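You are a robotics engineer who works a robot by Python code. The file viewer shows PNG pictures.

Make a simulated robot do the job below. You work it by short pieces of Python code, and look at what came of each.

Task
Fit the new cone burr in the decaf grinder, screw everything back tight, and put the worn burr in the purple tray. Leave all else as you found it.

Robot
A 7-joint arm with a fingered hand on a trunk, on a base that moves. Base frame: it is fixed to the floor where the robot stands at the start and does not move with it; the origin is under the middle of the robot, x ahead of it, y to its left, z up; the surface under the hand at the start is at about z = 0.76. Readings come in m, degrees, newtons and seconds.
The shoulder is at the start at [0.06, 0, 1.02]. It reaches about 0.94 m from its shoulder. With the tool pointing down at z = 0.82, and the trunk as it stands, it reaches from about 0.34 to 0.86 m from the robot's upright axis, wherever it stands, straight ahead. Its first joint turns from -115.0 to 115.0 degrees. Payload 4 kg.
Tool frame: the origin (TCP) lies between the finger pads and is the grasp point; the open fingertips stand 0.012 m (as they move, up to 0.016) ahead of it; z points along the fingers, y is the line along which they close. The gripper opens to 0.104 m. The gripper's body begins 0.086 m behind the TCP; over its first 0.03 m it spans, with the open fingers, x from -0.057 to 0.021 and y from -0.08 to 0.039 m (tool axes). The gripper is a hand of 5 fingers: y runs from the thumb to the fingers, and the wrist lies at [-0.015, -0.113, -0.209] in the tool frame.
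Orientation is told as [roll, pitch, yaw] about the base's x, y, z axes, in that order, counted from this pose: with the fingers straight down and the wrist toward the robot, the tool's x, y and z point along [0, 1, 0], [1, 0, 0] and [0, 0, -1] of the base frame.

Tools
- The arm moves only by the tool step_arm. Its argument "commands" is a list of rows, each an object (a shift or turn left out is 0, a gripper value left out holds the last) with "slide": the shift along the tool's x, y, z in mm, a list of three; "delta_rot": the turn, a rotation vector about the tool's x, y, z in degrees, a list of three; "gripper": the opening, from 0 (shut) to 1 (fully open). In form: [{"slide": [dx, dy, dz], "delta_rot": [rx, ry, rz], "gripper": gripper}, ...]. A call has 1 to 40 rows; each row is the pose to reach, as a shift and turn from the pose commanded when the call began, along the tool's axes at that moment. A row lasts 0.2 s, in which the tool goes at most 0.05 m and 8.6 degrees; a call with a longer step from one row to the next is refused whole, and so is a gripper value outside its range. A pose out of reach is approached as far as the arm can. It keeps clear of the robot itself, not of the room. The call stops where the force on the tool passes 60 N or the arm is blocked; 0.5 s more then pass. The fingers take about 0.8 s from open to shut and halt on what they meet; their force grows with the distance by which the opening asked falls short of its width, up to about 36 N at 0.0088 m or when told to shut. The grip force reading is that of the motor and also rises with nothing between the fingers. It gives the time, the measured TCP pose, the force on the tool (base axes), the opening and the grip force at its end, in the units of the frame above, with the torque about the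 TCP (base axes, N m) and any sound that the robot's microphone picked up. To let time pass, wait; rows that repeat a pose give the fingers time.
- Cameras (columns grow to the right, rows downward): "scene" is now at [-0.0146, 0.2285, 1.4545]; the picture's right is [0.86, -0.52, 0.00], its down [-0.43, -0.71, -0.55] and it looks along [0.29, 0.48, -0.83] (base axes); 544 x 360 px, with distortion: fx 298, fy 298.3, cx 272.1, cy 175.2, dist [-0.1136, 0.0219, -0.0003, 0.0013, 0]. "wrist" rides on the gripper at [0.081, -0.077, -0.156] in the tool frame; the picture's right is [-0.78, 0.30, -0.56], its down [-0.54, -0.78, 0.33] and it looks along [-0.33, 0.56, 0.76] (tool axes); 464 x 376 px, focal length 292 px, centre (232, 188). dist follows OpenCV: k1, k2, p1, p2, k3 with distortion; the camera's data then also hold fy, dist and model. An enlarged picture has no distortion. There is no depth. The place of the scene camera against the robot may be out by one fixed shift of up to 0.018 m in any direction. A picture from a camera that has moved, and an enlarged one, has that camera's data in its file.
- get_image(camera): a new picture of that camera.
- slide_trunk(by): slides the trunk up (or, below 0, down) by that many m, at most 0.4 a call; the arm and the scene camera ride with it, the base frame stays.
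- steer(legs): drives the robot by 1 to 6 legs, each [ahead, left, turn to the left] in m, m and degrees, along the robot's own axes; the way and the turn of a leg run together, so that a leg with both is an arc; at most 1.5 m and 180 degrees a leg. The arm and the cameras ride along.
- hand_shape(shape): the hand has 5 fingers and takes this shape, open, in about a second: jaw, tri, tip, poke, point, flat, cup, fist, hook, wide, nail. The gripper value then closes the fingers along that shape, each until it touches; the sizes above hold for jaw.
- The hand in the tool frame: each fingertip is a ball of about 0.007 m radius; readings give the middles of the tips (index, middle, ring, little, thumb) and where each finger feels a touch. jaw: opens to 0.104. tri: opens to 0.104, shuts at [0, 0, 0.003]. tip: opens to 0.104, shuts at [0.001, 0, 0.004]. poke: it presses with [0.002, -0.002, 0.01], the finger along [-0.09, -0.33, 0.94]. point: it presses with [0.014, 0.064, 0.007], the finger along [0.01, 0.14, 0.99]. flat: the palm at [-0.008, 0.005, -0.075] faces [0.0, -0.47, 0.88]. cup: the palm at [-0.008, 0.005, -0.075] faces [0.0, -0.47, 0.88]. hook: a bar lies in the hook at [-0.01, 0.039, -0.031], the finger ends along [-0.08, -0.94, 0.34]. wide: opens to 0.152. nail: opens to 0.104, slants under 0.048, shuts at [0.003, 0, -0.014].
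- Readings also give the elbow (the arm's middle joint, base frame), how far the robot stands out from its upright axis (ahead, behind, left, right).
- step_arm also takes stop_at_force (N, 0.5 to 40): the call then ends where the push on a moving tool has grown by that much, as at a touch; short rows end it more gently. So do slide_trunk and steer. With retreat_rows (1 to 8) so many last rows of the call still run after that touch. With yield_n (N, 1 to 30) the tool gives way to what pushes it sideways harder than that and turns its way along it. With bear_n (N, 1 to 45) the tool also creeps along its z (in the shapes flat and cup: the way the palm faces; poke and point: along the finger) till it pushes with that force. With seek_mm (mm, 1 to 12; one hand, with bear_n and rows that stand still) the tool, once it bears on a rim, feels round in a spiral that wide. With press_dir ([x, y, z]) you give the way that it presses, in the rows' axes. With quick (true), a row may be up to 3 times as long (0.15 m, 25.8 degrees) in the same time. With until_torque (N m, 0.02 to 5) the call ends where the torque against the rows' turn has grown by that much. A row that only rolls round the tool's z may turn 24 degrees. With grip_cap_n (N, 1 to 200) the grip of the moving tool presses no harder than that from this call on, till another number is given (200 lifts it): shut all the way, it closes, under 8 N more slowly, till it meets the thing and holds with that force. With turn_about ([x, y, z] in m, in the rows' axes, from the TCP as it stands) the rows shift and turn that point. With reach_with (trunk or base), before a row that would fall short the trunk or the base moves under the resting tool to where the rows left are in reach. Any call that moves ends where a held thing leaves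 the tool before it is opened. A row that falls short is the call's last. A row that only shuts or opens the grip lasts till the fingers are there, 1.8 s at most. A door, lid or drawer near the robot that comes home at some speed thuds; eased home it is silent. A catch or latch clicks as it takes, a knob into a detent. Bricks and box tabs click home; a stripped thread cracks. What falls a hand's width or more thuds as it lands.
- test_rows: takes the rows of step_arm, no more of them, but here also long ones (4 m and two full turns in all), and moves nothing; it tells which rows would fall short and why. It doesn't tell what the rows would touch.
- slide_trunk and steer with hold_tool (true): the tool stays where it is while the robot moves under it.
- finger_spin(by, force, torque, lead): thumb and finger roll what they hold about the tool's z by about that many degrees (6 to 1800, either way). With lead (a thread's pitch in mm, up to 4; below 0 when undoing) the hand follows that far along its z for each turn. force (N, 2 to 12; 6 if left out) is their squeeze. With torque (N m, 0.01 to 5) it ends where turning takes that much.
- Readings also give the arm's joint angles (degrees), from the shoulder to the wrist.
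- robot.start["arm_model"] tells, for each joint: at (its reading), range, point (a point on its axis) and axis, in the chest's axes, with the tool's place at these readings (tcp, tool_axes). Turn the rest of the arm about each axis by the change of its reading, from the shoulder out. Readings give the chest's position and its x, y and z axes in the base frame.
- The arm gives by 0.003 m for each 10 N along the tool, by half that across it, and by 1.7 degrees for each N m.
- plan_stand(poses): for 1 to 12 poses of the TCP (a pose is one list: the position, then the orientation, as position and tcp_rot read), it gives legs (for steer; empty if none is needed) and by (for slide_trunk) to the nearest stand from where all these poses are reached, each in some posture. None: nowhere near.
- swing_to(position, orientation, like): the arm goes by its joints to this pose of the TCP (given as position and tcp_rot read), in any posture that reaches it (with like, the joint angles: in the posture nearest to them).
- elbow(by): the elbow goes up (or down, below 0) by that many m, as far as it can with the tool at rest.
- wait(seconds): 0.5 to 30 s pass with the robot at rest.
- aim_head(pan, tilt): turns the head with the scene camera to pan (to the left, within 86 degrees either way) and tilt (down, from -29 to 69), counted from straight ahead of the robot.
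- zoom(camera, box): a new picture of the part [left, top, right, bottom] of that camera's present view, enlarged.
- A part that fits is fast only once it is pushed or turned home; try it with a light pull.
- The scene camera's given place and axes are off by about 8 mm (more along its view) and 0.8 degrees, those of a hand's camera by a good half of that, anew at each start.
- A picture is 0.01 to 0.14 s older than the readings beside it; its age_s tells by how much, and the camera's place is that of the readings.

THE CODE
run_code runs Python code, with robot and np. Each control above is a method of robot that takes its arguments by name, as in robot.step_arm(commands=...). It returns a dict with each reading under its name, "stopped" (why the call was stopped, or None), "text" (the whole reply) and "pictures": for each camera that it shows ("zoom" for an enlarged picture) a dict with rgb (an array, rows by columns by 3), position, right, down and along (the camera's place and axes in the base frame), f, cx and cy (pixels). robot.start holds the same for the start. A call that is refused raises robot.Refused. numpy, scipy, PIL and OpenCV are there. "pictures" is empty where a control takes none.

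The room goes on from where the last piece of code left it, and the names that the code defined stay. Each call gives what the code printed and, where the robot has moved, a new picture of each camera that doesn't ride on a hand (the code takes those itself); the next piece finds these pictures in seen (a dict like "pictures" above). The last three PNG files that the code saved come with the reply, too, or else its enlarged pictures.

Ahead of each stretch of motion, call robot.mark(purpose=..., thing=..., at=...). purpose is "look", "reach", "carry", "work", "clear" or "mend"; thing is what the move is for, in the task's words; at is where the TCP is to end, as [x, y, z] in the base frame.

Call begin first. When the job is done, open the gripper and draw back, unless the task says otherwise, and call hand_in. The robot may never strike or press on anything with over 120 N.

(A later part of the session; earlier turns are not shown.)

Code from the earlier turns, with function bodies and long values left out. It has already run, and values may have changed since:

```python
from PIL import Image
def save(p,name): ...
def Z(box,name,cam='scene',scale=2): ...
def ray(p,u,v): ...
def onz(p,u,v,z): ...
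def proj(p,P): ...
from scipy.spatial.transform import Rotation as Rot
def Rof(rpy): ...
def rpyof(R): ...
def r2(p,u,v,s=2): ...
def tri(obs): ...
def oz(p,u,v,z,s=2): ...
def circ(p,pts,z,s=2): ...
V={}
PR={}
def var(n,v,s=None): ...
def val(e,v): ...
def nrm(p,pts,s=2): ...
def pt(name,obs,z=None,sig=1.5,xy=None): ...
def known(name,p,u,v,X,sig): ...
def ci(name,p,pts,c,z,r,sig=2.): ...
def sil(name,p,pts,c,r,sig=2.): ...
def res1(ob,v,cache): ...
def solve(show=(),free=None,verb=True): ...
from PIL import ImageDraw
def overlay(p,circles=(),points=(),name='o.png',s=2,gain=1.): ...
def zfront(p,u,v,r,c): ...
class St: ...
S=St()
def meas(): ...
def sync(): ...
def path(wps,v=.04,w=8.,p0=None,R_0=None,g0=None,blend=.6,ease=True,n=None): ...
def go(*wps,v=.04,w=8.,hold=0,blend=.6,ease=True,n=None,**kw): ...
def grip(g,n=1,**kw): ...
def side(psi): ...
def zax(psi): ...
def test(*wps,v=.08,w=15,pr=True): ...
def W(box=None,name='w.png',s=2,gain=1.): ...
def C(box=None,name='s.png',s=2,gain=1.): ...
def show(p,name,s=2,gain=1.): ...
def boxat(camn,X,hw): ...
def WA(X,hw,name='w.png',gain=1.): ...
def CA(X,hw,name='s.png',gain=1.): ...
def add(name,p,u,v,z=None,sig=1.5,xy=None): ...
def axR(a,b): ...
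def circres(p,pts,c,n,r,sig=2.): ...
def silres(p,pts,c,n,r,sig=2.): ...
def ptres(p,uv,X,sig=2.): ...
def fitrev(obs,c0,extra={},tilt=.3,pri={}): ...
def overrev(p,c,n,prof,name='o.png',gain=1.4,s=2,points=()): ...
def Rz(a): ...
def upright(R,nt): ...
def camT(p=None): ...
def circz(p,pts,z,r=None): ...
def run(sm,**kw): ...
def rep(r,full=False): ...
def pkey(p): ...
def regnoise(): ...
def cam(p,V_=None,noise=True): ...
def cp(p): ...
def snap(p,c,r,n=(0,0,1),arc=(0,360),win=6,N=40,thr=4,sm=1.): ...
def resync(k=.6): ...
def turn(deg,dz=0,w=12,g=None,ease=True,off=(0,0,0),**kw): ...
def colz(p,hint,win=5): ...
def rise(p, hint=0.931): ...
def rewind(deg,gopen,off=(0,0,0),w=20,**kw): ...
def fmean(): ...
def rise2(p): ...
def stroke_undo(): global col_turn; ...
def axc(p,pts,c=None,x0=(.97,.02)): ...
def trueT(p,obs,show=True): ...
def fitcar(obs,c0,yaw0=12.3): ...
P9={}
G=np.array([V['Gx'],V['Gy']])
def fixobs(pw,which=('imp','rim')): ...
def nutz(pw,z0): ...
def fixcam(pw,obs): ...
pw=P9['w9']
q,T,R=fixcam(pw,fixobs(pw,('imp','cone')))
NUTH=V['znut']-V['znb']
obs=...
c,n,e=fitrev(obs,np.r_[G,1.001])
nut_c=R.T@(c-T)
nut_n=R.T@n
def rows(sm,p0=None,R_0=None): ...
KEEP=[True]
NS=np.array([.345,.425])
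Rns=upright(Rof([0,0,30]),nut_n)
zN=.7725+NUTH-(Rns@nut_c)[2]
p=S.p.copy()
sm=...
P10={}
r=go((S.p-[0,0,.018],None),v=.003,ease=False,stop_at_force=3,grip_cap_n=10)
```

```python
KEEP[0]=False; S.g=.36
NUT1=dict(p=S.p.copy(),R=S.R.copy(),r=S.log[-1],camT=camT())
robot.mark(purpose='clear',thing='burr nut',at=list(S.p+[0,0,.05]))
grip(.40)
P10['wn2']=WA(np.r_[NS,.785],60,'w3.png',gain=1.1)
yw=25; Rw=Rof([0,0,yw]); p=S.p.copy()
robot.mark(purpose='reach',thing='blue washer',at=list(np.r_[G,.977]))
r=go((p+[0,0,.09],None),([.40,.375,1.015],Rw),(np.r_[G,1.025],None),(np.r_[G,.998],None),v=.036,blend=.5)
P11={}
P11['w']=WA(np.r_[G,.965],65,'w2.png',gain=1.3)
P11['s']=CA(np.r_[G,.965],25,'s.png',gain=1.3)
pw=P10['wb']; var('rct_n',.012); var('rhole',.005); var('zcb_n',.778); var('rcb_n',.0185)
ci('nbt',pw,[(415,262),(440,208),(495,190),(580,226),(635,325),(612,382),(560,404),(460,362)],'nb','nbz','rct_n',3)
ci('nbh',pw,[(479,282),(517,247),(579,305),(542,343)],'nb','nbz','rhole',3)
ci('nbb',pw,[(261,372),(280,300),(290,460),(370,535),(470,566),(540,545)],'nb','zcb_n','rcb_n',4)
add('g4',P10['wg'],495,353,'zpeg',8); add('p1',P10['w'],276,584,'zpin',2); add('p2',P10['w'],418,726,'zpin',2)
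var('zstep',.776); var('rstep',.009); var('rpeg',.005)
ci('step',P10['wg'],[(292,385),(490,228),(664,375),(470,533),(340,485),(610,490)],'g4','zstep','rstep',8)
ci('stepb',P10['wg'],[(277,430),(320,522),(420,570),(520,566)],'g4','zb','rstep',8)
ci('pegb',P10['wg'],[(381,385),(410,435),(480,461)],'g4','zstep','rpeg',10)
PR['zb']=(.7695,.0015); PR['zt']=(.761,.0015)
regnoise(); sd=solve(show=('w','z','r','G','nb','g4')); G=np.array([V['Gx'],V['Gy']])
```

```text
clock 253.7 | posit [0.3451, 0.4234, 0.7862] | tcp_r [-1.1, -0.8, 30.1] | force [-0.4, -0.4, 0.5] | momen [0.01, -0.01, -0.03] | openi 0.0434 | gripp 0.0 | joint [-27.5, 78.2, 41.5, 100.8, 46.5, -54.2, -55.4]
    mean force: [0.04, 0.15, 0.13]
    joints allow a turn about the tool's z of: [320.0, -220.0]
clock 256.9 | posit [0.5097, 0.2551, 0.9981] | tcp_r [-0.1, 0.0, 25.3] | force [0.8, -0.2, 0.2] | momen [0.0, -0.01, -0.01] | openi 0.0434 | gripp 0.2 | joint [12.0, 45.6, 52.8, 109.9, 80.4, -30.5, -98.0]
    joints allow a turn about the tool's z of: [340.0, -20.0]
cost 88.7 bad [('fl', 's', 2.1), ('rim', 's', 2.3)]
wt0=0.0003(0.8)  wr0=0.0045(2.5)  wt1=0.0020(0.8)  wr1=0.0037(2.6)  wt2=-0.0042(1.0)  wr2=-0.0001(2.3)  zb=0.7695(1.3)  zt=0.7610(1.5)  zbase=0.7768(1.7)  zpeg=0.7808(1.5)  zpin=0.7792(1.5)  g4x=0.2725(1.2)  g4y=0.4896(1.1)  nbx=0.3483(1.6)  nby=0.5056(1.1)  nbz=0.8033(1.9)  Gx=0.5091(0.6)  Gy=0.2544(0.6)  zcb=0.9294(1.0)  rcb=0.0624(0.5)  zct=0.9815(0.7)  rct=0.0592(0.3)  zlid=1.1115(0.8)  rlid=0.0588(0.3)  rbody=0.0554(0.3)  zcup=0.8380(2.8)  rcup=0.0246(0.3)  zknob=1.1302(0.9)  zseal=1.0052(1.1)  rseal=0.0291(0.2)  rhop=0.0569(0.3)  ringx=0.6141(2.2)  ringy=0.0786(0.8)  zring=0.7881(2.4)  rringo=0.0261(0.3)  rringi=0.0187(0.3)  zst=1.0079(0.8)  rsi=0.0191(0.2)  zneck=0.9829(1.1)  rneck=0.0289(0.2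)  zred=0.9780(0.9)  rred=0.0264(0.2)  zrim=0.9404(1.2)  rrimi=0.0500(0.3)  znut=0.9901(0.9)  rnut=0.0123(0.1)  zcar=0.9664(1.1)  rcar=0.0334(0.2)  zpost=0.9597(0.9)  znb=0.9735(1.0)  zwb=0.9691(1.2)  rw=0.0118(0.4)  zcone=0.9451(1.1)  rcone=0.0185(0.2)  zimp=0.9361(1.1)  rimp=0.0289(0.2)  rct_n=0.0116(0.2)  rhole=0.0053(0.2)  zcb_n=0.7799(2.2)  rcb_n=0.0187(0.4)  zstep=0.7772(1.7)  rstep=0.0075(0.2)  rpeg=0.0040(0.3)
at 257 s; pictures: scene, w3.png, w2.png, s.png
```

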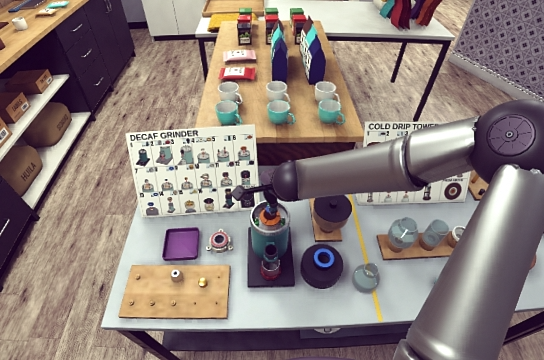

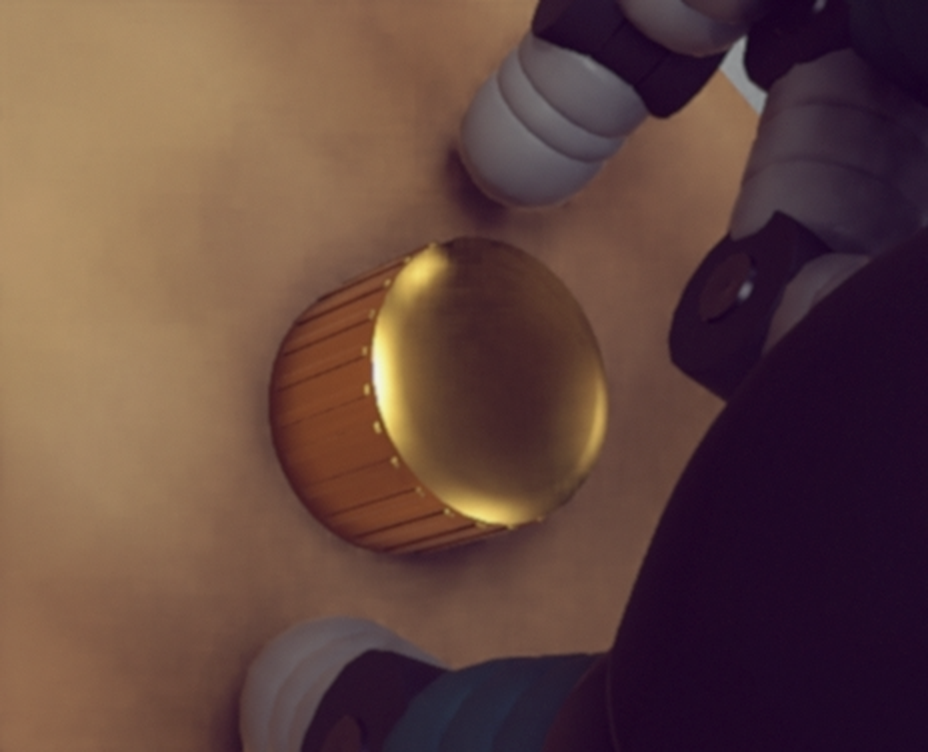

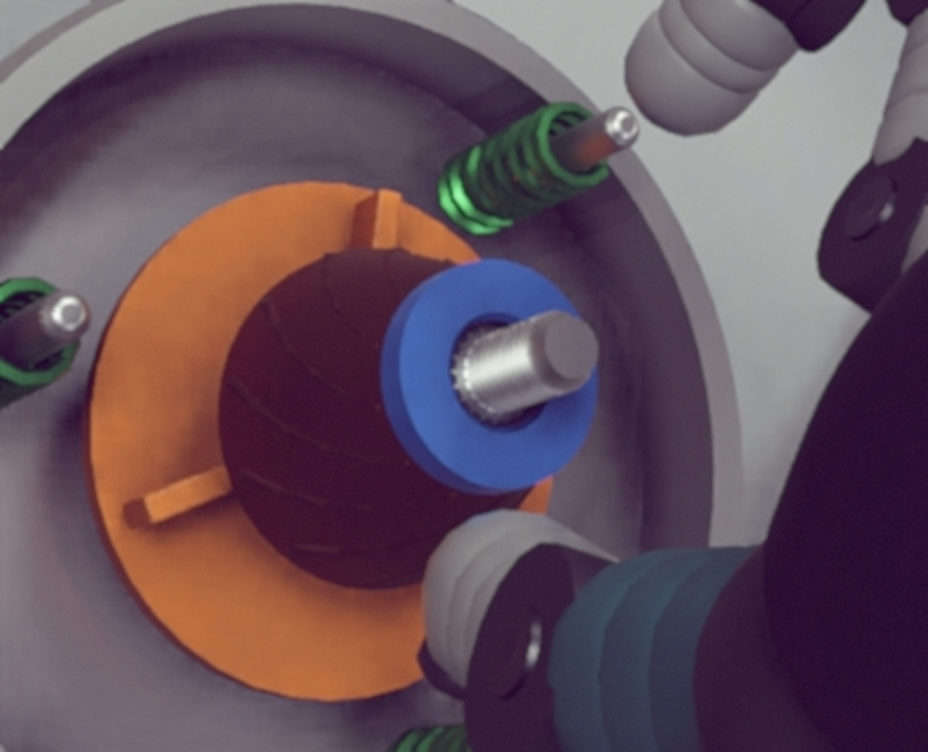

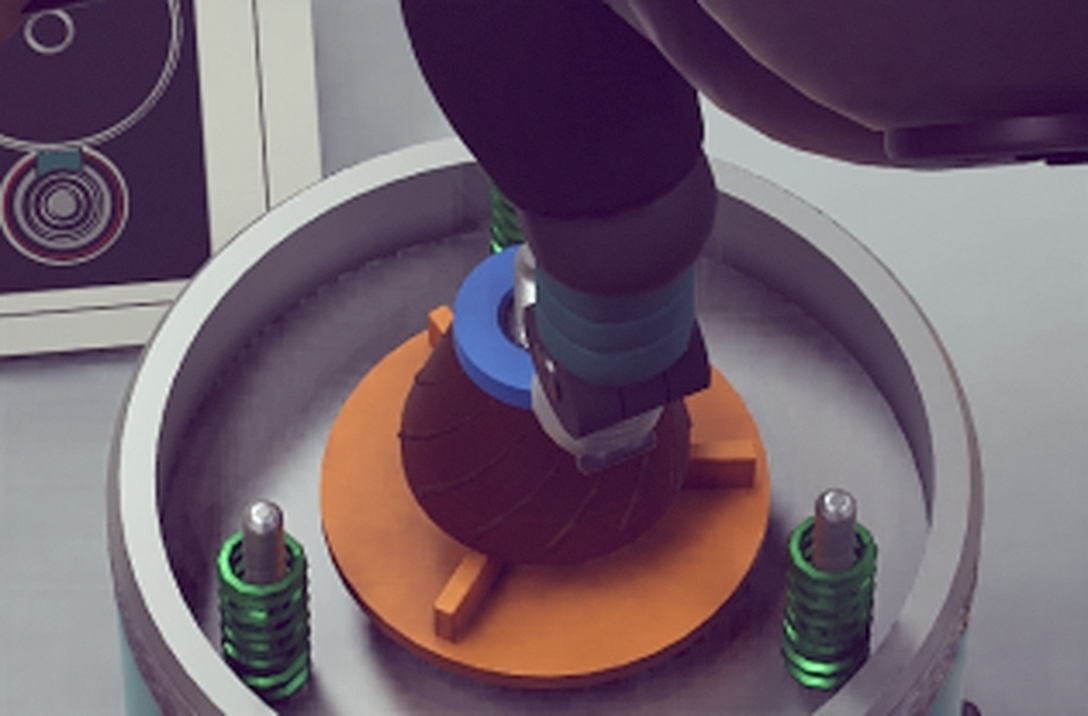

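```python
pw,ps=P11['w'],P11['s']
for n,v in dict(zwt=.9735,rwi=.0056,zsh=.985,rsht=.003,rsh=.004,WAx=G[0],WAy=G[1]).items(): var(n,v)
ci('wt',pw,[(399,360),(425,285),(490,259),(560,290),(596,400),(565,465),(505,489),(430,440)],'WA','zwt','rw',3)
ci('wti',pw,[(449,368),(490,314),(510,433),(465,412),(540,412)],'WA','zwt','rwi',4)
ci('wb2',pw,[(380,372),(395,315),(400,440),(445,482)],'WA','zwb','rw',3)
ci('wt',ps,[(454,320),(478,265),(515,244),(478,368),(525,393)],'WA','zwt','rw',3)
ci('wb2',ps,[(458,355),(485,392),(528,407)],'WA','zwb','rw',3)
ci('sht',pw,[(543,345),(570,316),(598,350),(573,382)],'G','zsh','rsht',3)
sil('sh',pw,[(500,330),(540,314),(520,408),(570,390)],'G','rsh',4)
for k,a,b in [('po1',(623,126),None),('po2',(68,314),(263,514)),('po3',None,(836,502))]:
    if a: add(k,pw,*a,'zpost',3)
    if b: add(k,ps,*b,'zpost',3)
az=np.degrees(np.arctan2(*(np.array(pw['position'])[:2]-G)[::-1]))
ci('imp',pw,snap(pw,(*G,V['zimp']),V['rimp'],arc=(az-75,az+75),win=7,N=14),'G','zimp','rimp',5)
ci('cone',pw,snap(pw,(*G,V['zcone']),V['rcone'],arc=(az-80,az+80),win=7,N=14),'G','zcone','rcone',5)
ci('imp',ps,[(321,490),(545,678),(769,500),(380,620),(710,622)],'G','zimp','rimp',3)
regnoise(); sd=solve(show=('zw','rw','zs','rs','G','WA','zcone','znb','znut')); G=np.array([V['Gx'],V['Gy']])
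T=camT(pw)[0]+[V[pkey(pw)+str(i)] for i in range(3)]; print(T,S.p,S.r['position'],S.r['fingertips'])
overlay(pw,[(V['WAx'],V['WAy'],V['zwt'],V['rw']),(V['WAx'],V['WAy'],V['zwb'],V['rw'],'red'),(*G,V['zsh'],V['rsht']),(*G,V['zcone'],V['rcone'])],name='o1.png',gain=1.3)
```

```text
cost 94.6 bad [('fl', 's', 2.1), ('rim', 's', 2.3)]
Gx=0.5090(0.5)  Gy=0.2541(0.5)  zseal=1.0053(1.1)  rseal=0.0291(0.2)  zst=1.0080(0.8)  rsi=0.0191(0.2)  znut=0.9902(0.9)  znb=0.9735(1.0)  zwb=0.9687(0.9)  rw=0.0116(0.1)  zcone=0.9451(1.0)  zstep=0.7771(1.7)  rstep=0.0075(0.2)  zwt=0.9724(0.9)  rwi=0.0060(0.2)  zsh=0.9861(0.9)  rsht=0.0032(0.2)  rsh=0.0039(0.2)  WAx=0.5094(0.6)  WAy=0.2541(0.5)
[0.5097 0.2558 0.9972] [0.509  0.2545 0.998 ] [0.5097, 0.2551, 0.9981] [[-0.0009, 0.0279, 0.0034], [-0.0085, -0.0039, -0.0472], [-0.0253, -0.0069, -0.0569], [-0.0368, -0.0078, -0.0617], [0.0002, -0.029, 0.0028]]
at 257 s; pictures: o1.png
```

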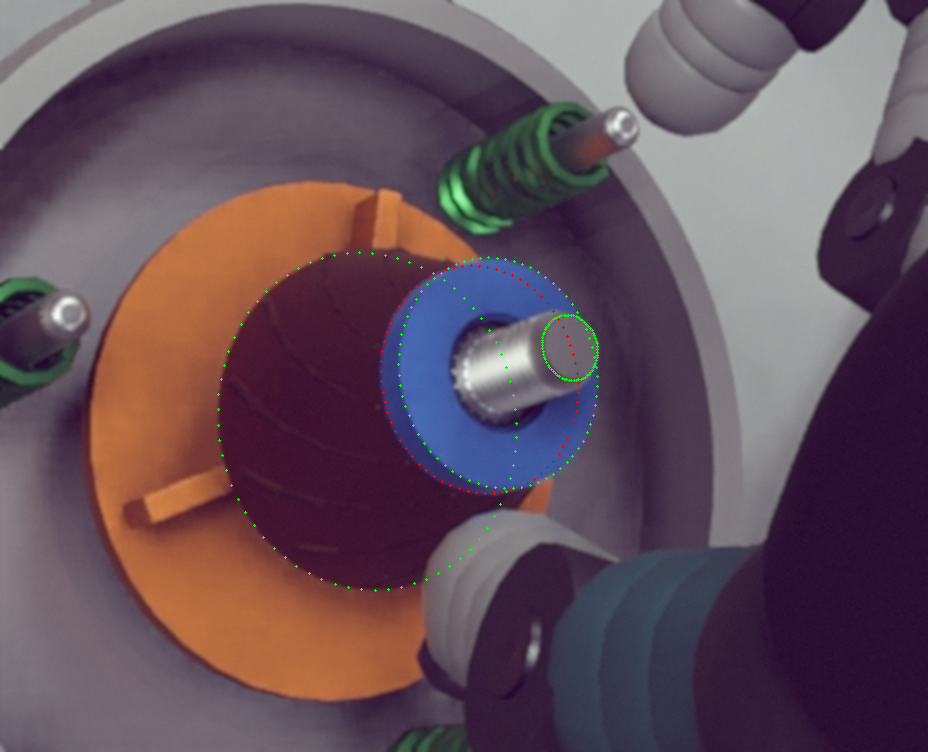

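```python
S.p=(T+S.p)/2+[0,0,-.0002]; WC=np.array([V['WAx'],V['WAy']])
Pw=np.r_[WC,.9757]-Rw@[.0003,0,0]
go((Pw,Rw,.33),v=.008)
pw=WA(np.r_[G,.968],55,'w2.png',gain=1.3); P11['w2']=pw
q,T,R=fixcam(pw,fixobs(pw,('imp','cone'))+[(snap(pw,(*WC,V['zwt']),V['rw'],win=7,N=16,arc=(60,170)),(*WC,V['zwt']),V['rw'],6)])
tips=np.array(S.r['fingertips'])@R.T+T; print(tips[[0,4]],Pw)
def balls(q,cs,r=.007,name='o1.png',circles=(),gain=1.3):
    overlay(q,circles,cs,name=name,gain=gain); im=Image.open(name); d=ImageDraw.Draw(im); o,Rc=cam(q)
    for c in cs:
        v=(c-o)/np.linalg.norm(c-o); e1=np.cross(v,[0,0,1]); e1/=np.linalg.norm(e1); e2=np.cross(v,e1); t=np.linspace(0,2*np.pi,48)[:,None]
        for u,w in (proj(cp(q),c+r*(np.cos(t)*e1+np.sin(t)*e2))+.5)*2-.5: d.ellipse([u-1,w-1,u+1,w+1],fill='yellow')
    im.save(name)
balls(q,tips[[0,4]],circles=[(*WC,V['zwt'],V['rw']),(*G,V['zcone'],V['rcone'])])
P11['s2']=CA(np.r_[G,.965],25,'s.png',gain=1.3)
```

```text
clock 258.4 | posit [0.5094, 0.2537, 0.9737] | tcp_r [0.0, -0.1, 25.2] | force [-1.0, 0.8, -0.7] | momen [-0.02, 0.0, 0.02] | openi 0.0343 | gripp 0.0 | joint [11.1, 48.5, 50.9, 110.3, 73.5, -30.7, -92.4]
    joints allow a turn about the tool's z of: [340.0, -20.0]
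true TCP [0.5094 0.2537 0.9737] corr [ 0.6327 -1.0834 -0.0508] rms 0.52
[[0.5314 0.2637 0.9692]
 [0.4867 0.2435 0.9705]] [0.5095 0.2538 0.9757]
at 258 s; pictures: scene, w2.png, o1.png, s.png
```

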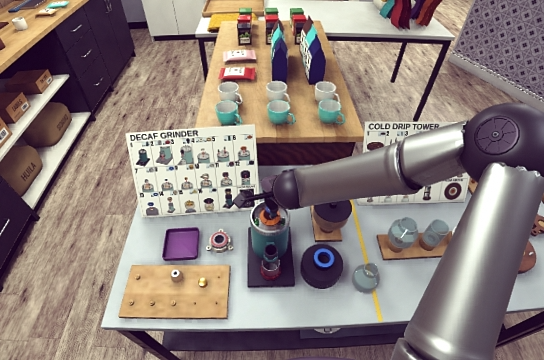

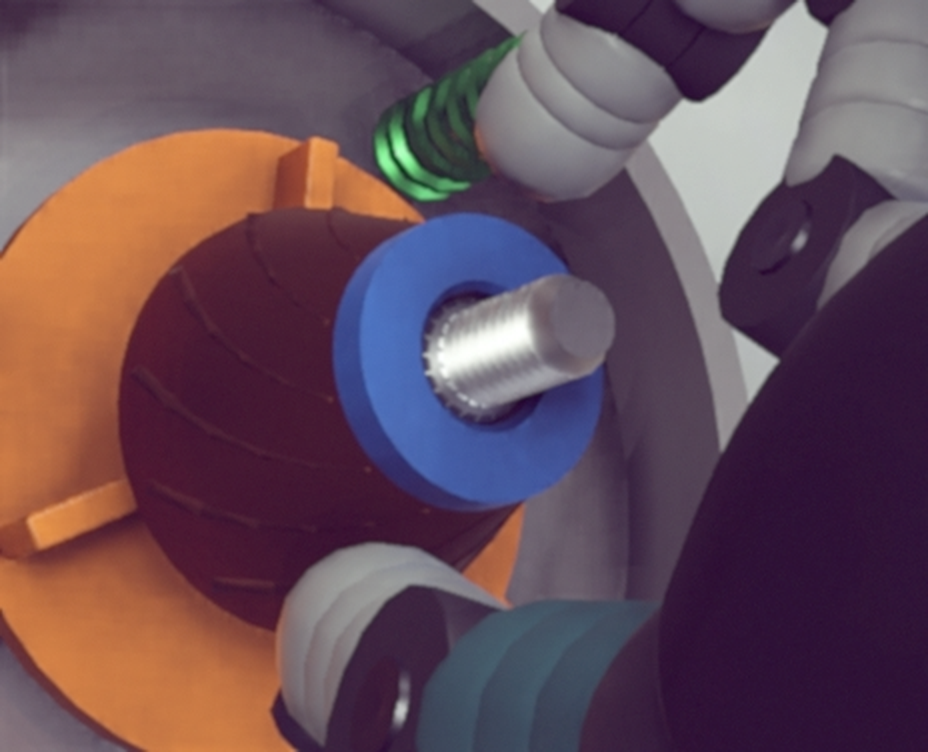

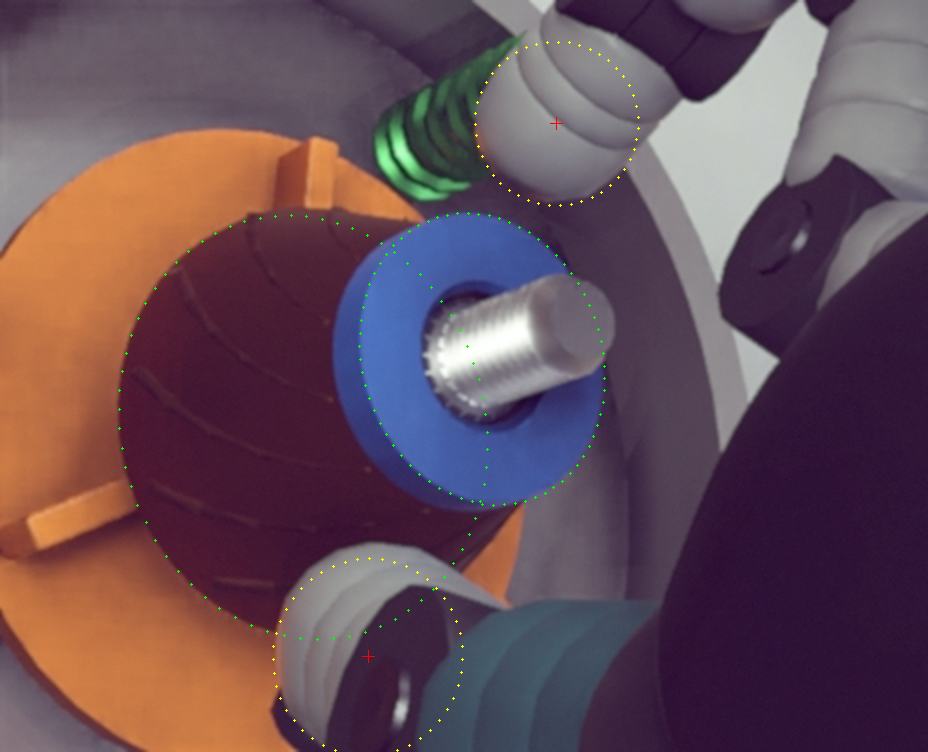

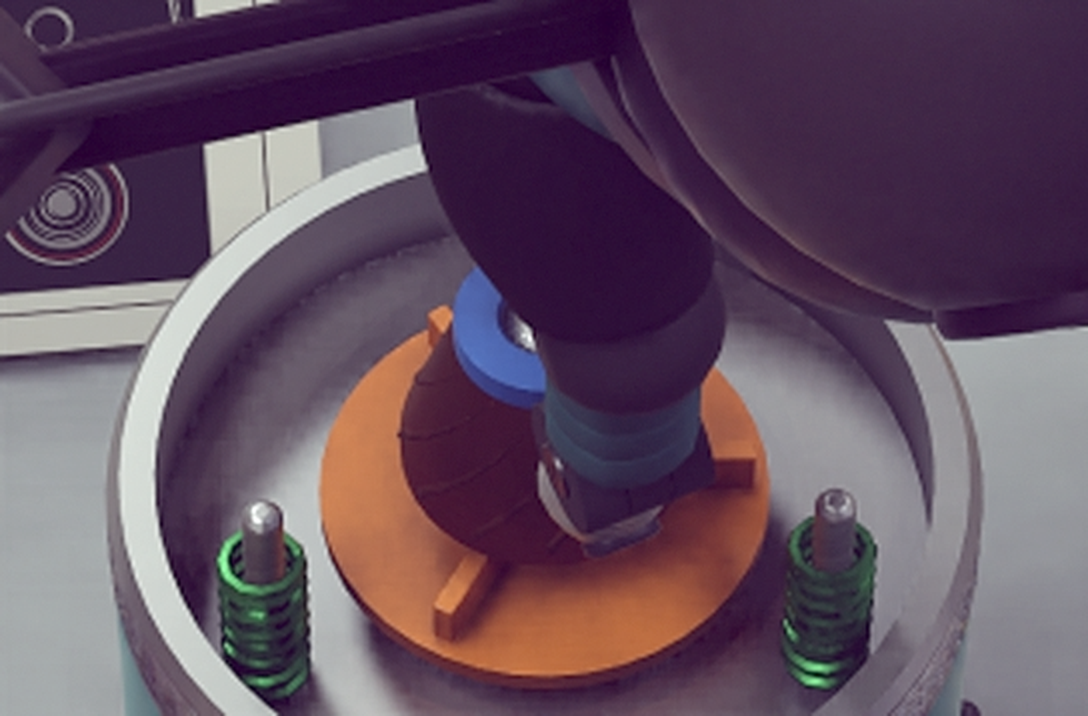

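```python
S.p=T.copy()
go((Pw+[0,0,-.0002],None,.30),n=1)
pw=WA(np.r_[G,.968],55,None); q,T,R=fixcam(pw,fixobs(pw,('imp','cone'))); print(Pw)
assert abs(T[2]-Pw[2])<.001
r=grip(0,grip_cap_n=4); print(r['fingertips'])
pw=WA(np.r_[G,.968],55,'w2.png',gain=1.3); P11['w3']=pw
```

```text
clock 259.2 | posit [0.51, 0.2542, 0.9761] | tcp_r [0.0, -0.1, 25.2] | force [-0.4, -0.4, 0.9] | momen [-0.04, -0.01, -0.01] | openi 0.03 | gripp 0.1 | joint [11.2, 48.2, 51.0, 110.3, 74.1, -30.6, -92.9]
    joints allow a turn about the tool's z of: [340.0, -20.0]
true TCP [0.5095 0.2534 0.9762] corr [ 0.8753 -1.0039  0.2909] rms 0.32
[0.5095 0.2538 0.9757]
clock 260.4 | posit [0.5096, 0.2539, 0.9761] | tcp_r [0.0, -0.1, 25.2] | force [-0.6, -0.5, 0.5] | momen [0.02, 0.01, 0.0] | openi 0.0174 | gripp 3.5 | joint [11.2, 48.2, 51.0, 110.3, 74.1, -30.6, -92.9]
    mean force: [-0.3, -0.28, 0.26]
    touch: [[0.0, 0.0104, 0.004], -, -, -, [0.0007, -0.0095, 0.0039]]
    joints allow a turn about the tool's z of: [340.0, -20.0]
[[0.0015, 0.0161, 0.0042], [-0.0093, -0.004, -0.0494], [-0.0249, -0.0065, -0.0581], [-0.0362, -0.008, -0.0652], [-0.0009, -0.0161, 0.0031]]
at 260 s; pictures: scene, w2.png
```

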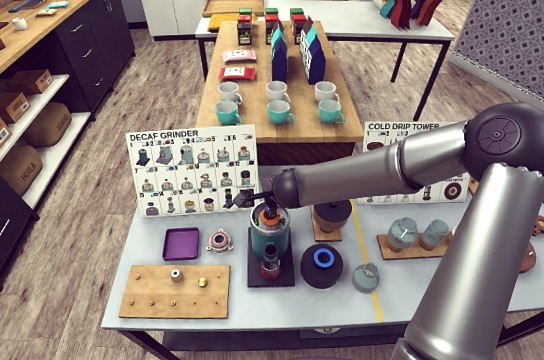

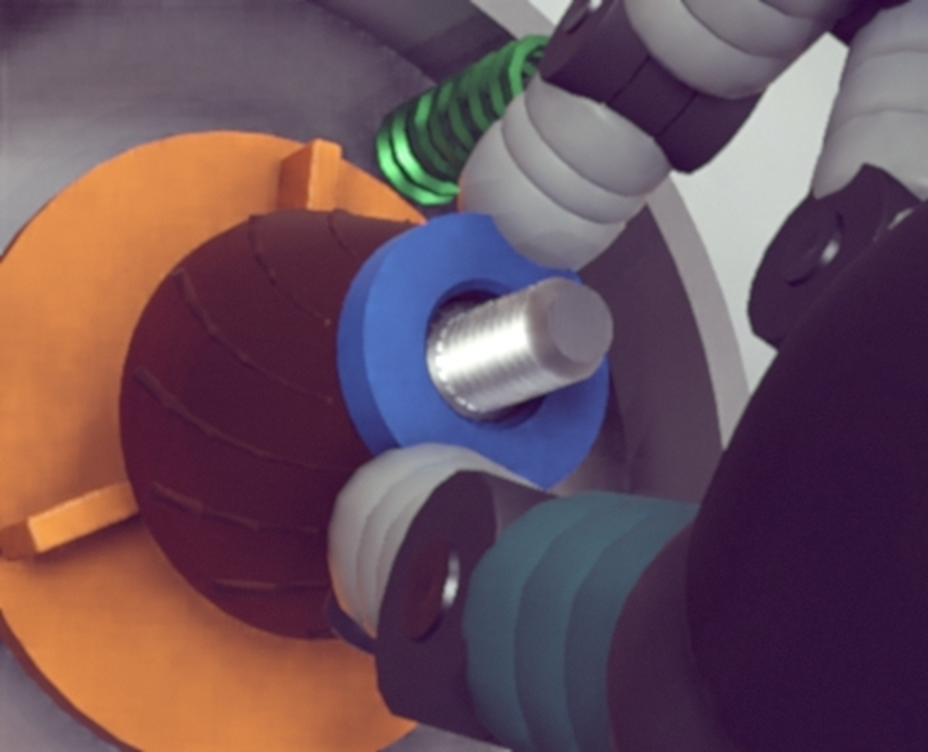

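```python
robot.mark(purpose='carry',thing='blue washer',at=[V['g4x'],V['g4y'],.785])
r=go((S.p+[0,0,.022],None),v=.004,ease=False,stop_at_force=5); print(r['fingertips'])
pw=WA(np.r_[G,.98],55,'w2.png',gain=1.3); P11['w4']=pw
```

```text
clock 262.1 | posit [0.5096, 0.2548, 0.9997] | tcp_r [0.0, -0.1, 25.2] | force [-0.3, 0.7, 0.0] | momen [-0.02, -0.02, 0.01] | openi 0.0176 | gripp 4.0 | joint [11.9, 44.8, 52.3, 110.1, 80.9, -30.0, -98.0]
    touch: [[0.0004, 0.013, 0.0041], -, -, -, [-0.0002, -0.0105, 0.0025]]
    joints allow a turn about the tool's z of: [340.0, -20.0]
[[0.0008, 0.0171, 0.004], [-0.0084, -0.003, -0.055], [-0.0251, -0.006, -0.0631], [-0.0367, -0.0072, -0.0682], [0.0003, -0.0145, 0.0027]]
at 262 s; pictures: scene, w2.png
```

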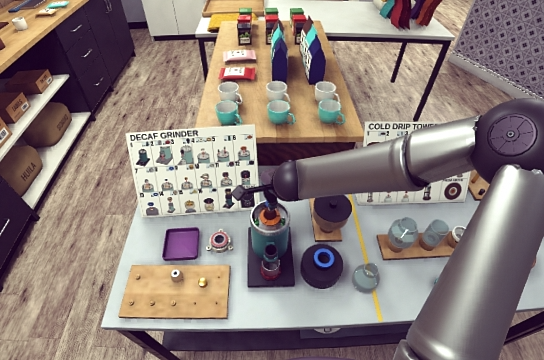

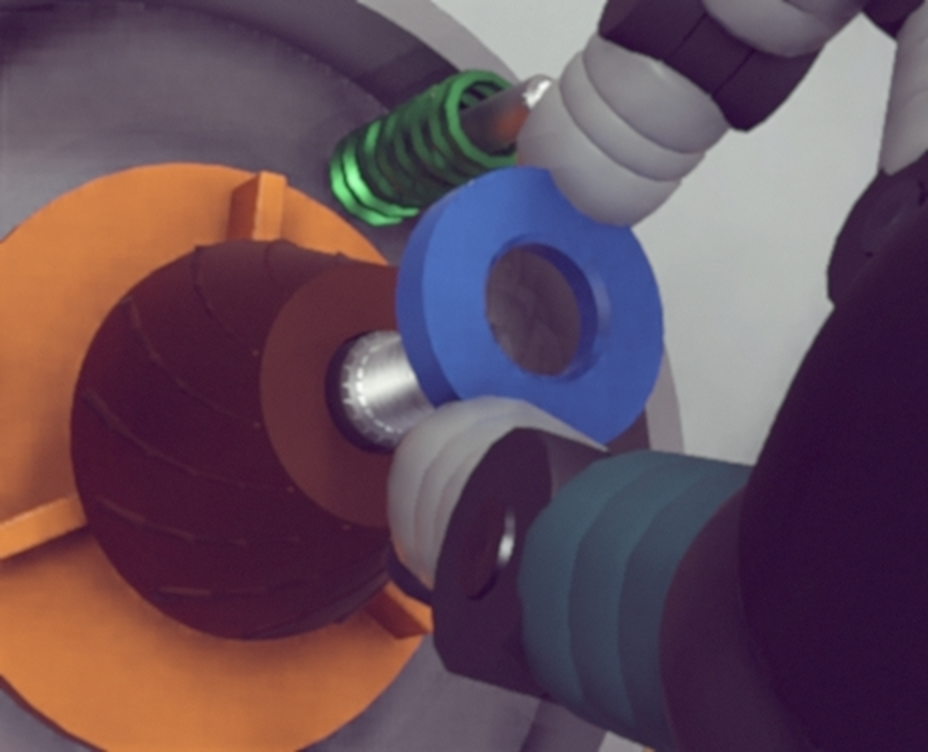

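```python
q,T,R=fixcam(pw,fixobs(pw,('imp','cone')))
WH=V['zwt']-V['zwb']
obs=[('c',q,[(422,295),(445,212),(510,168),(640,245),(664,325),(648,400),(610,441),(450,390)],0,V['rw'],3),('c',q,[(396,305),(412,232),(420,385)],-WH,V['rw'],3),('c',q,[(487,290),(540,233),(610,310),(565,386)],0,V['rwi'],4)]
c,n,e=fitrev(obs,T-[0,0,.003]); w_c=R.T@(c-T); w_n=R.T@n; print(w_c,w_n)
overrev(q,c,n,[(0,V['rw']),(-WH,V['rw']),(0,V['rwi'])],'o1.png')
S.p=T.copy(); S.R=R.copy()
PEG=np.array([V['g4x'],V['g4y'],V['zstep']]); Rp=upright(Rof([0,0,45]),w_n); Pp=PEG+[0,0,WH]-Rp@w_c; print(Pp,rpyof(Rp))
sm,t=test((S.p+[0,0,.02],None),([.39,.38,1.01],Rp),(Pp+[0,0,.07],None),(Pp,None),v=.04,w=8)
```

```text
true TCP [0.5093 0.2544 0.9983] corr [ 0.7853 -1.3726  0.4734] rms 0.38
c [0.5105 0.2553 0.9953] sd [1.2293 0.4103 1.8408] n [ 0.0208 -0.0153  0.9997] tilt 1.48 sd [2.0487 1.5545] {} rms 0.42
[0.0003 0.0014 0.003 ] [-0.0232  0.0134 -0.9996]
[0.2719 0.4882 0.7839] [-1.3291 -0.7655 45.0089]
13 every row is in reach
at 262 s; pictures: scene, o1.png
```

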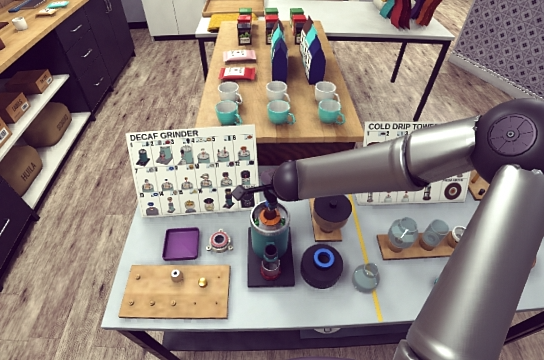

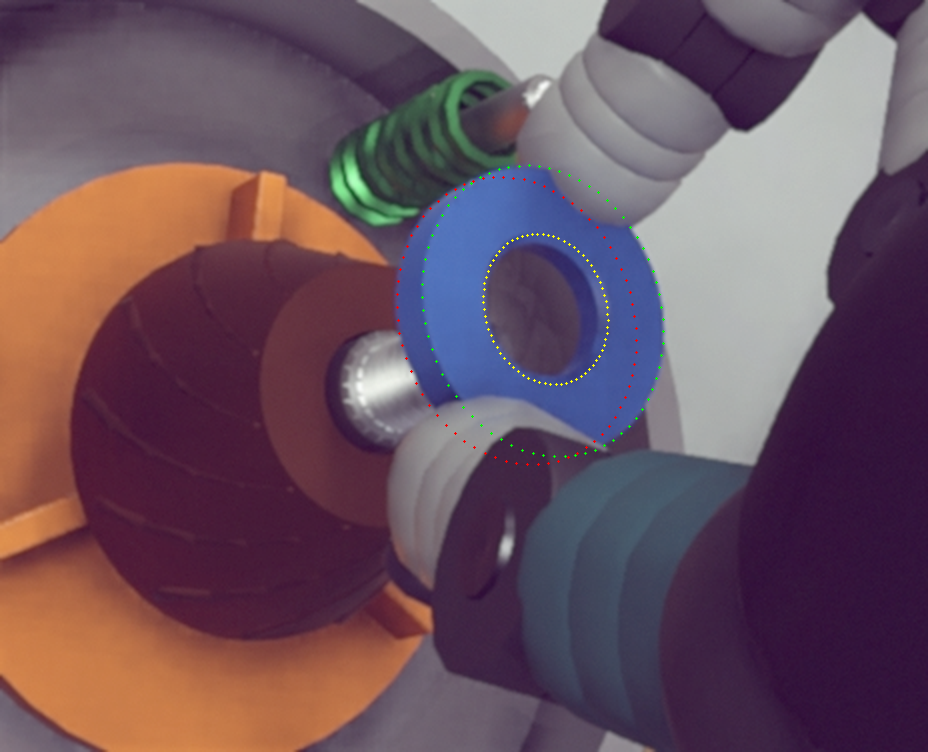

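```python
Rp=upright(Rof([0,0,45]),(w_n+np.array([0,0,-1.]))/2); Pp=PEG+[0,0,WH]-Rp@w_c
r=go((S.p+[-.01,.01,.02],None),([.39,.38,1.01],Rp),(Pp+[0,0,.08],None),(Pp+[0,0,.022],None),v=.034,blend=.55)
pw=WA(PEG+[0,0,.014],50,'w2.png',gain=1.1); P12={'w':pw}
P12['wb']=WA([V['nbx'],V['nby'],.79],60,'w3.png',gain=1.1)
P12['s']=CA(np.r_[G,.965],25,'s.png',gain=1.3)
```

```text
clock 265.6 | posit [0.2727, 0.4875, 0.8074] | tcp_r [-0.7, -0.3, 44.8] | force [0.0, -0.4, 0.3] | momen [0.0, 0.01, 0.02] | openi 0.0177 | gripp 3.8 | joint [-33.7, 78.0, 46.8, 99.5, 47.6, -51.9, -65.5]
    touch: [[0.0001, 0.0108, 0.004], -, -, -, [0.0002, -0.0096, 0.0035]]
    joints allow a turn about the tool's z of: [320.0, -210.0]
at 266 s; pictures: scene, w2.png, w3.png, s.png
```

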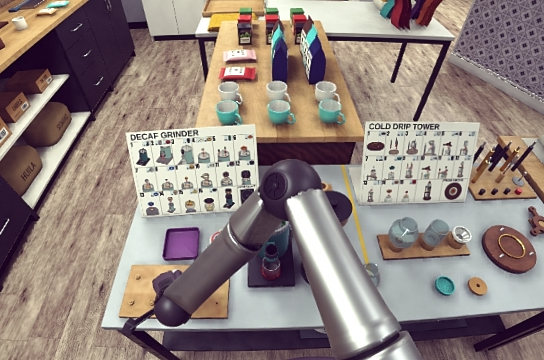

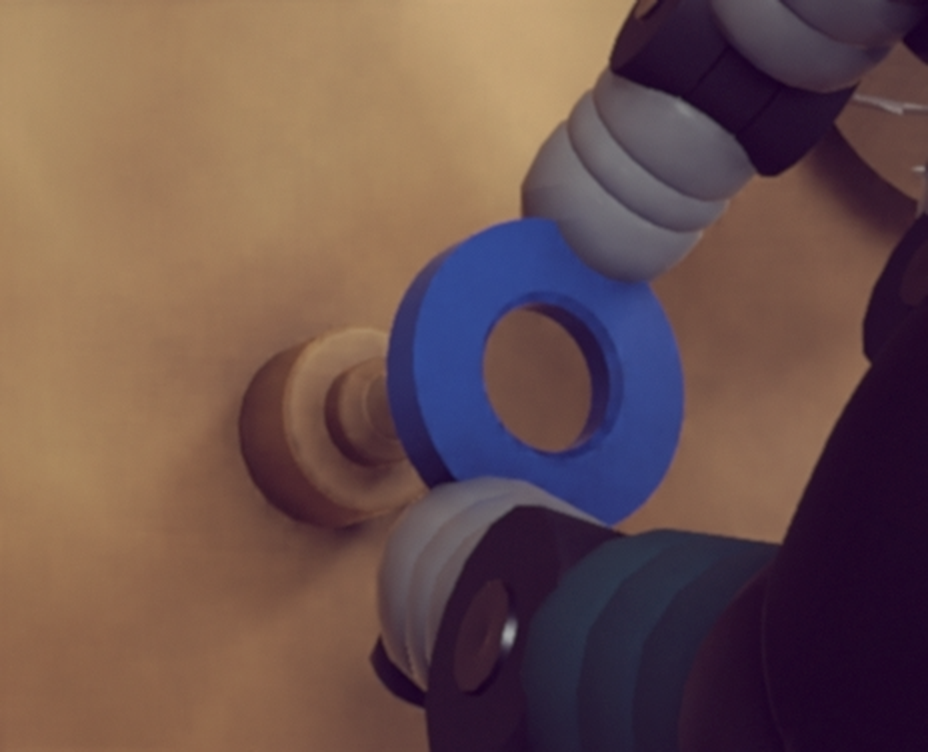

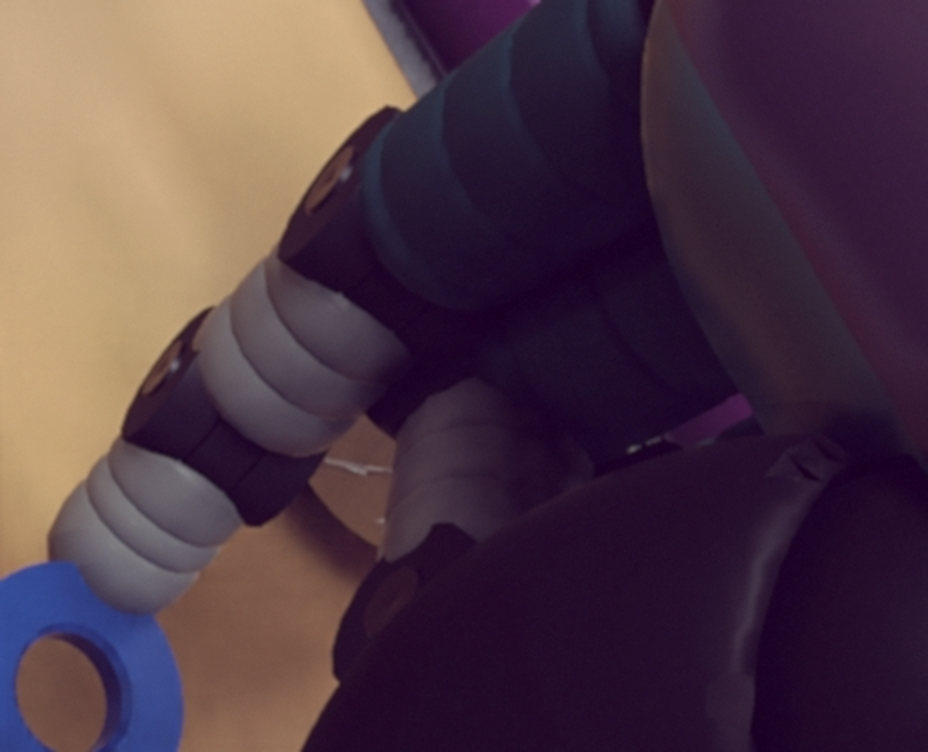

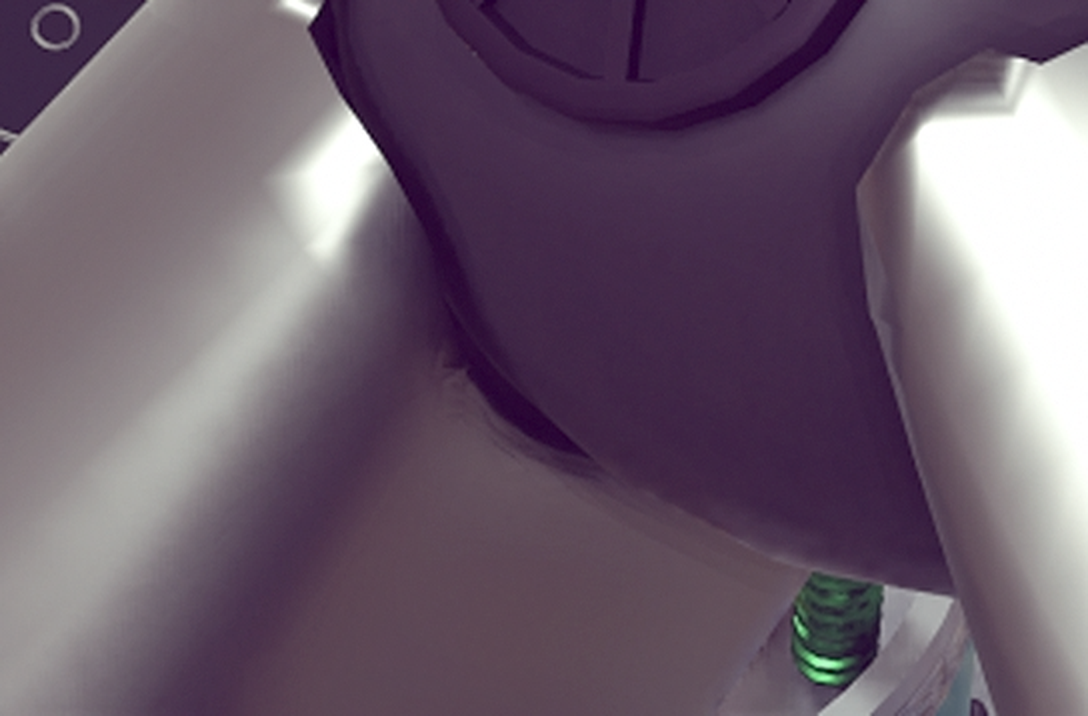

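```python
pw=P12['w']
ci('step',pw,[(283,420),(300,352),(360,328),(310,490),(375,514)],'g4','zstep','rstep',4)
ci('stepb',pw,[(239,425),(262,495),(330,528),(258,370)],'g4','zb','rstep',4)
ci('pegb',pw,[(325,415),(345,455),(385,465)],'g4','zstep','rpeg',5)
regnoise(); sd=solve(show=('g4','zstep','zb','rstep','rpeg','nb'))
T,R=camT(pw); T=T+[V[pkey(pw)+str(i)] for i in range(3)]
obs=[('c',pw,[(413,358),(440,265),(520,217),(655,290),(685,395),(660,480),(615,524),(450,475)],0,V['rw'],3),('c',pw,[(387,375),(402,295),(410,458)],-WH,V['rw'],3),('c',pw,[(540,290),(624,380),(575,454)],0,V['rwi'],4)]
c,n,e=fitrev(obs,T-[0,0,.003],tilt=.04,pri=dict(z=(T[2]-.0033,.0007))); print(R.T@(c-T),R.T@n)
PEG=np.array([V['g4x'],V['g4y'],V['zstep']]); d=PEG+[0,0,WH]-c; print('d',d*1000,T,S.p)
```

```text
cost 95.8 bad [('fl', 's', 2.1), ('rim', 's', 2.3)]
zb=0.7695(1.2)  zbase=0.7770(1.6)  g4x=0.2728(1.0)  g4y=0.4893(0.8)  nbx=0.3487(1.5)  nby=0.5053(1.0)  nbz=0.8030(1.8)  zstep=0.7767(1.3)  rstep=0.0075(0.1)  rpeg=0.0038(0.2)
c [0.2722 0.4876 0.8034] sd [0.456  0.0999 0.6303] n [-0.0285 -0.0098  0.9995] tilt 1.73 sd [1.4567 1.0133] {} rms 0.32
[0.0002 0.0011 0.0033] [ 0.0023 -0.0207 -0.9998]
d [  0.6308   1.6616 -22.9904] [0.2715 0.4867 0.8067] [0.2719 0.4882 0.8059]
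at 266 s; pictures: none, as the robot has not moved
```

```python
p=S.p+np.r_[d[:2],0]
r=go((p+[0,0,-.008],None),(p+[0,0,-.0235],None),v=.004,blend=.2,ease=False,stop_at_force=2.5)
pw=WA(PEG+[0,0,.003],50,'w2.png',gain=1.1); P12['w2']=pw
T,R=camT(pw); print(T,S.p)
overlay(pw,[(*PEG[:2],V['zb'],V['rstep']),(*PEG[:2],V['zstep']+WH,V['rw'],'red'),(*PEG[:2],V['zpeg'],.0025,'yellow')],name='o1.png')
```

```text
clock 267.6 | posit [0.273, 0.4907, 0.7862] | tcp_r [-0.6, -0.3, 44.8] | force [-0.6, -0.9, 2.0] | momen [-0.02, 0.02, -0.01] | openi 0.0177 | gripp 4.0 | joint [-34.3, 81.4, 46.0, 97.1, 45.1, -51.8, -64.9]
    touch: [[-0.0007, 0.0107, 0.0043], -, -, -, [-0.0005, -0.0106, 0.0033]]
    joints allow a turn about the tool's z of: [290.0, -200.0]
    stopped in row 6: the force on the tool changed by as much as was asked; the commanded pose now lies on the row's line, as far along as the tool got
[0.2725 0.49   0.7845] [0.2726 0.4898 0.7862]
at 268 s; pictures: scene, w2.png, o1.png
```

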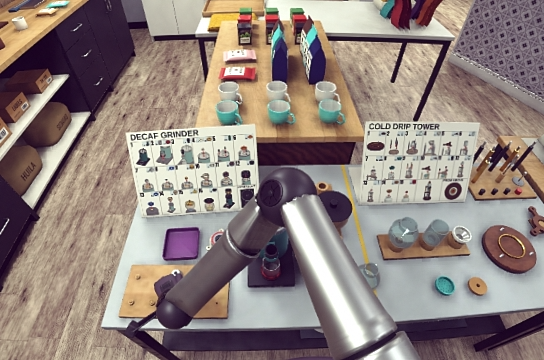

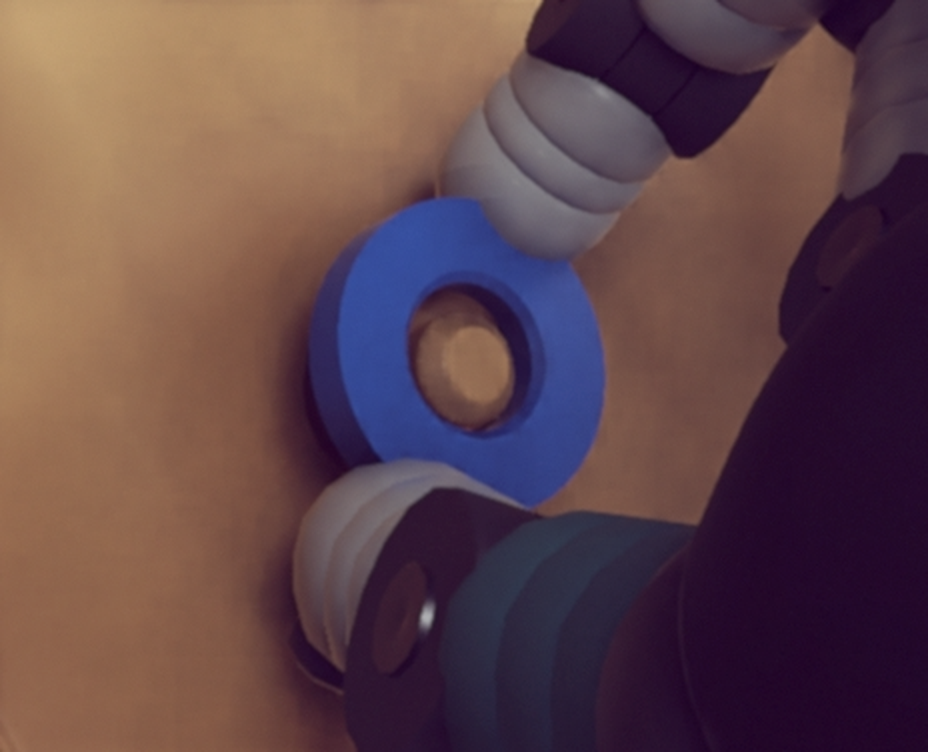

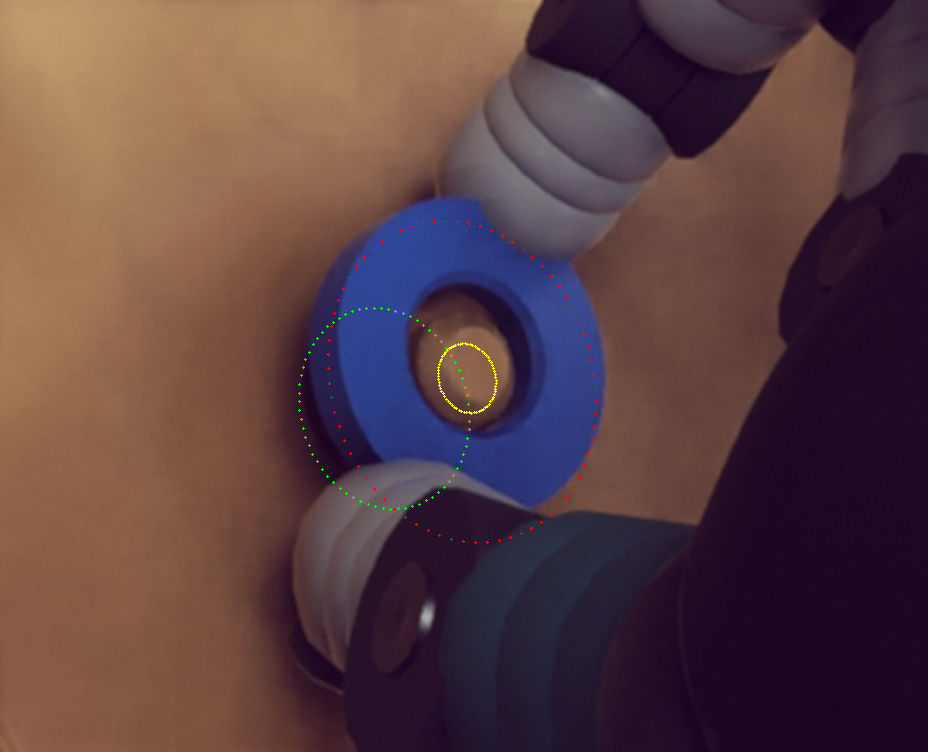

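```python
WAS1=dict(p=S.p.copy(),R=S.R.copy(),r=S.log[-1],camT=camT())
yk=40; Rk=Rof([0,0,yk]); p=S.p.copy(); Pk=np.r_[G,.9615]-Rk@[.0003,0,0]
wps=[(p+[0,0,.09],None,.4),([.39,.38,1.015],Rk,.45),(np.r_[G,1.025],None),(Pk+[0,0,.025],None)]
sm,t=test(*wps,(Pk,None),(Pk+[0,0,.06],None),v=.04,w=8); assert 'every row' in t
robot.mark(purpose='clear',thing='blue washer',at=list(p+[0,0,.05]))
grip(.36)
P12['w3']=WA(PEG+[0,0,.003],50,'w3.png',gain=1.1)
robot.mark(purpose='reach',thing='worn burr',at=list(Pk))
r=go(*wps,v=.036,blend=.5)
pw=WA(np.r_[G,.96],65,'w2.png',gain=1.3); P13={'w':pw}
q,T,R=fixcam(pw,fixobs(pw,('imp','cone'))); print(S.p)
P13['s']=CA(np.r_[.31,.49,.78],40,'s.png',gain=1.1)
```

```text
15 every row is in reach

clock 269.2 | posit [0.2729, 0.4905, 0.7857] | tcp_r [-0.6, -0.3, 44.8] | force [0.4, 0.5, -0.3] | momen [-0.01, 0.01, 0.02] | openi 0.0382 | gripp 0.0 | joint [-34.3, 81.4, 46.0, 97.1, 45.0, -51.9, -64.8]
    mean force: [-0.16, 0.02, 0.61]
    joints allow a turn about the tool's z of: [290.0, -200.0]
clock 272.9 | posit [0.5104, 0.2519, 0.9867] | tcp_r [-0.1, -0.1, 40.0] | force [0.1, 0.3, 0.5] | momen [0.04, 0.02, -0.02] | openi 0.0465 | gripp 0.0 | joint [17.6, 49.4, 54.9, 109.0, 85.3, -22.0, -120.2]
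    joints allow a turn about the tool's z of: [350.0, 0.0]
true TCP [0.5097 0.2515 0.9854] corr [-0.0762  0.6038 -0.4014] rms 0.33
[0.5092 0.2539 0.9865]
at 273 s; pictures: scene, w3.png, w2.png, s.png
```

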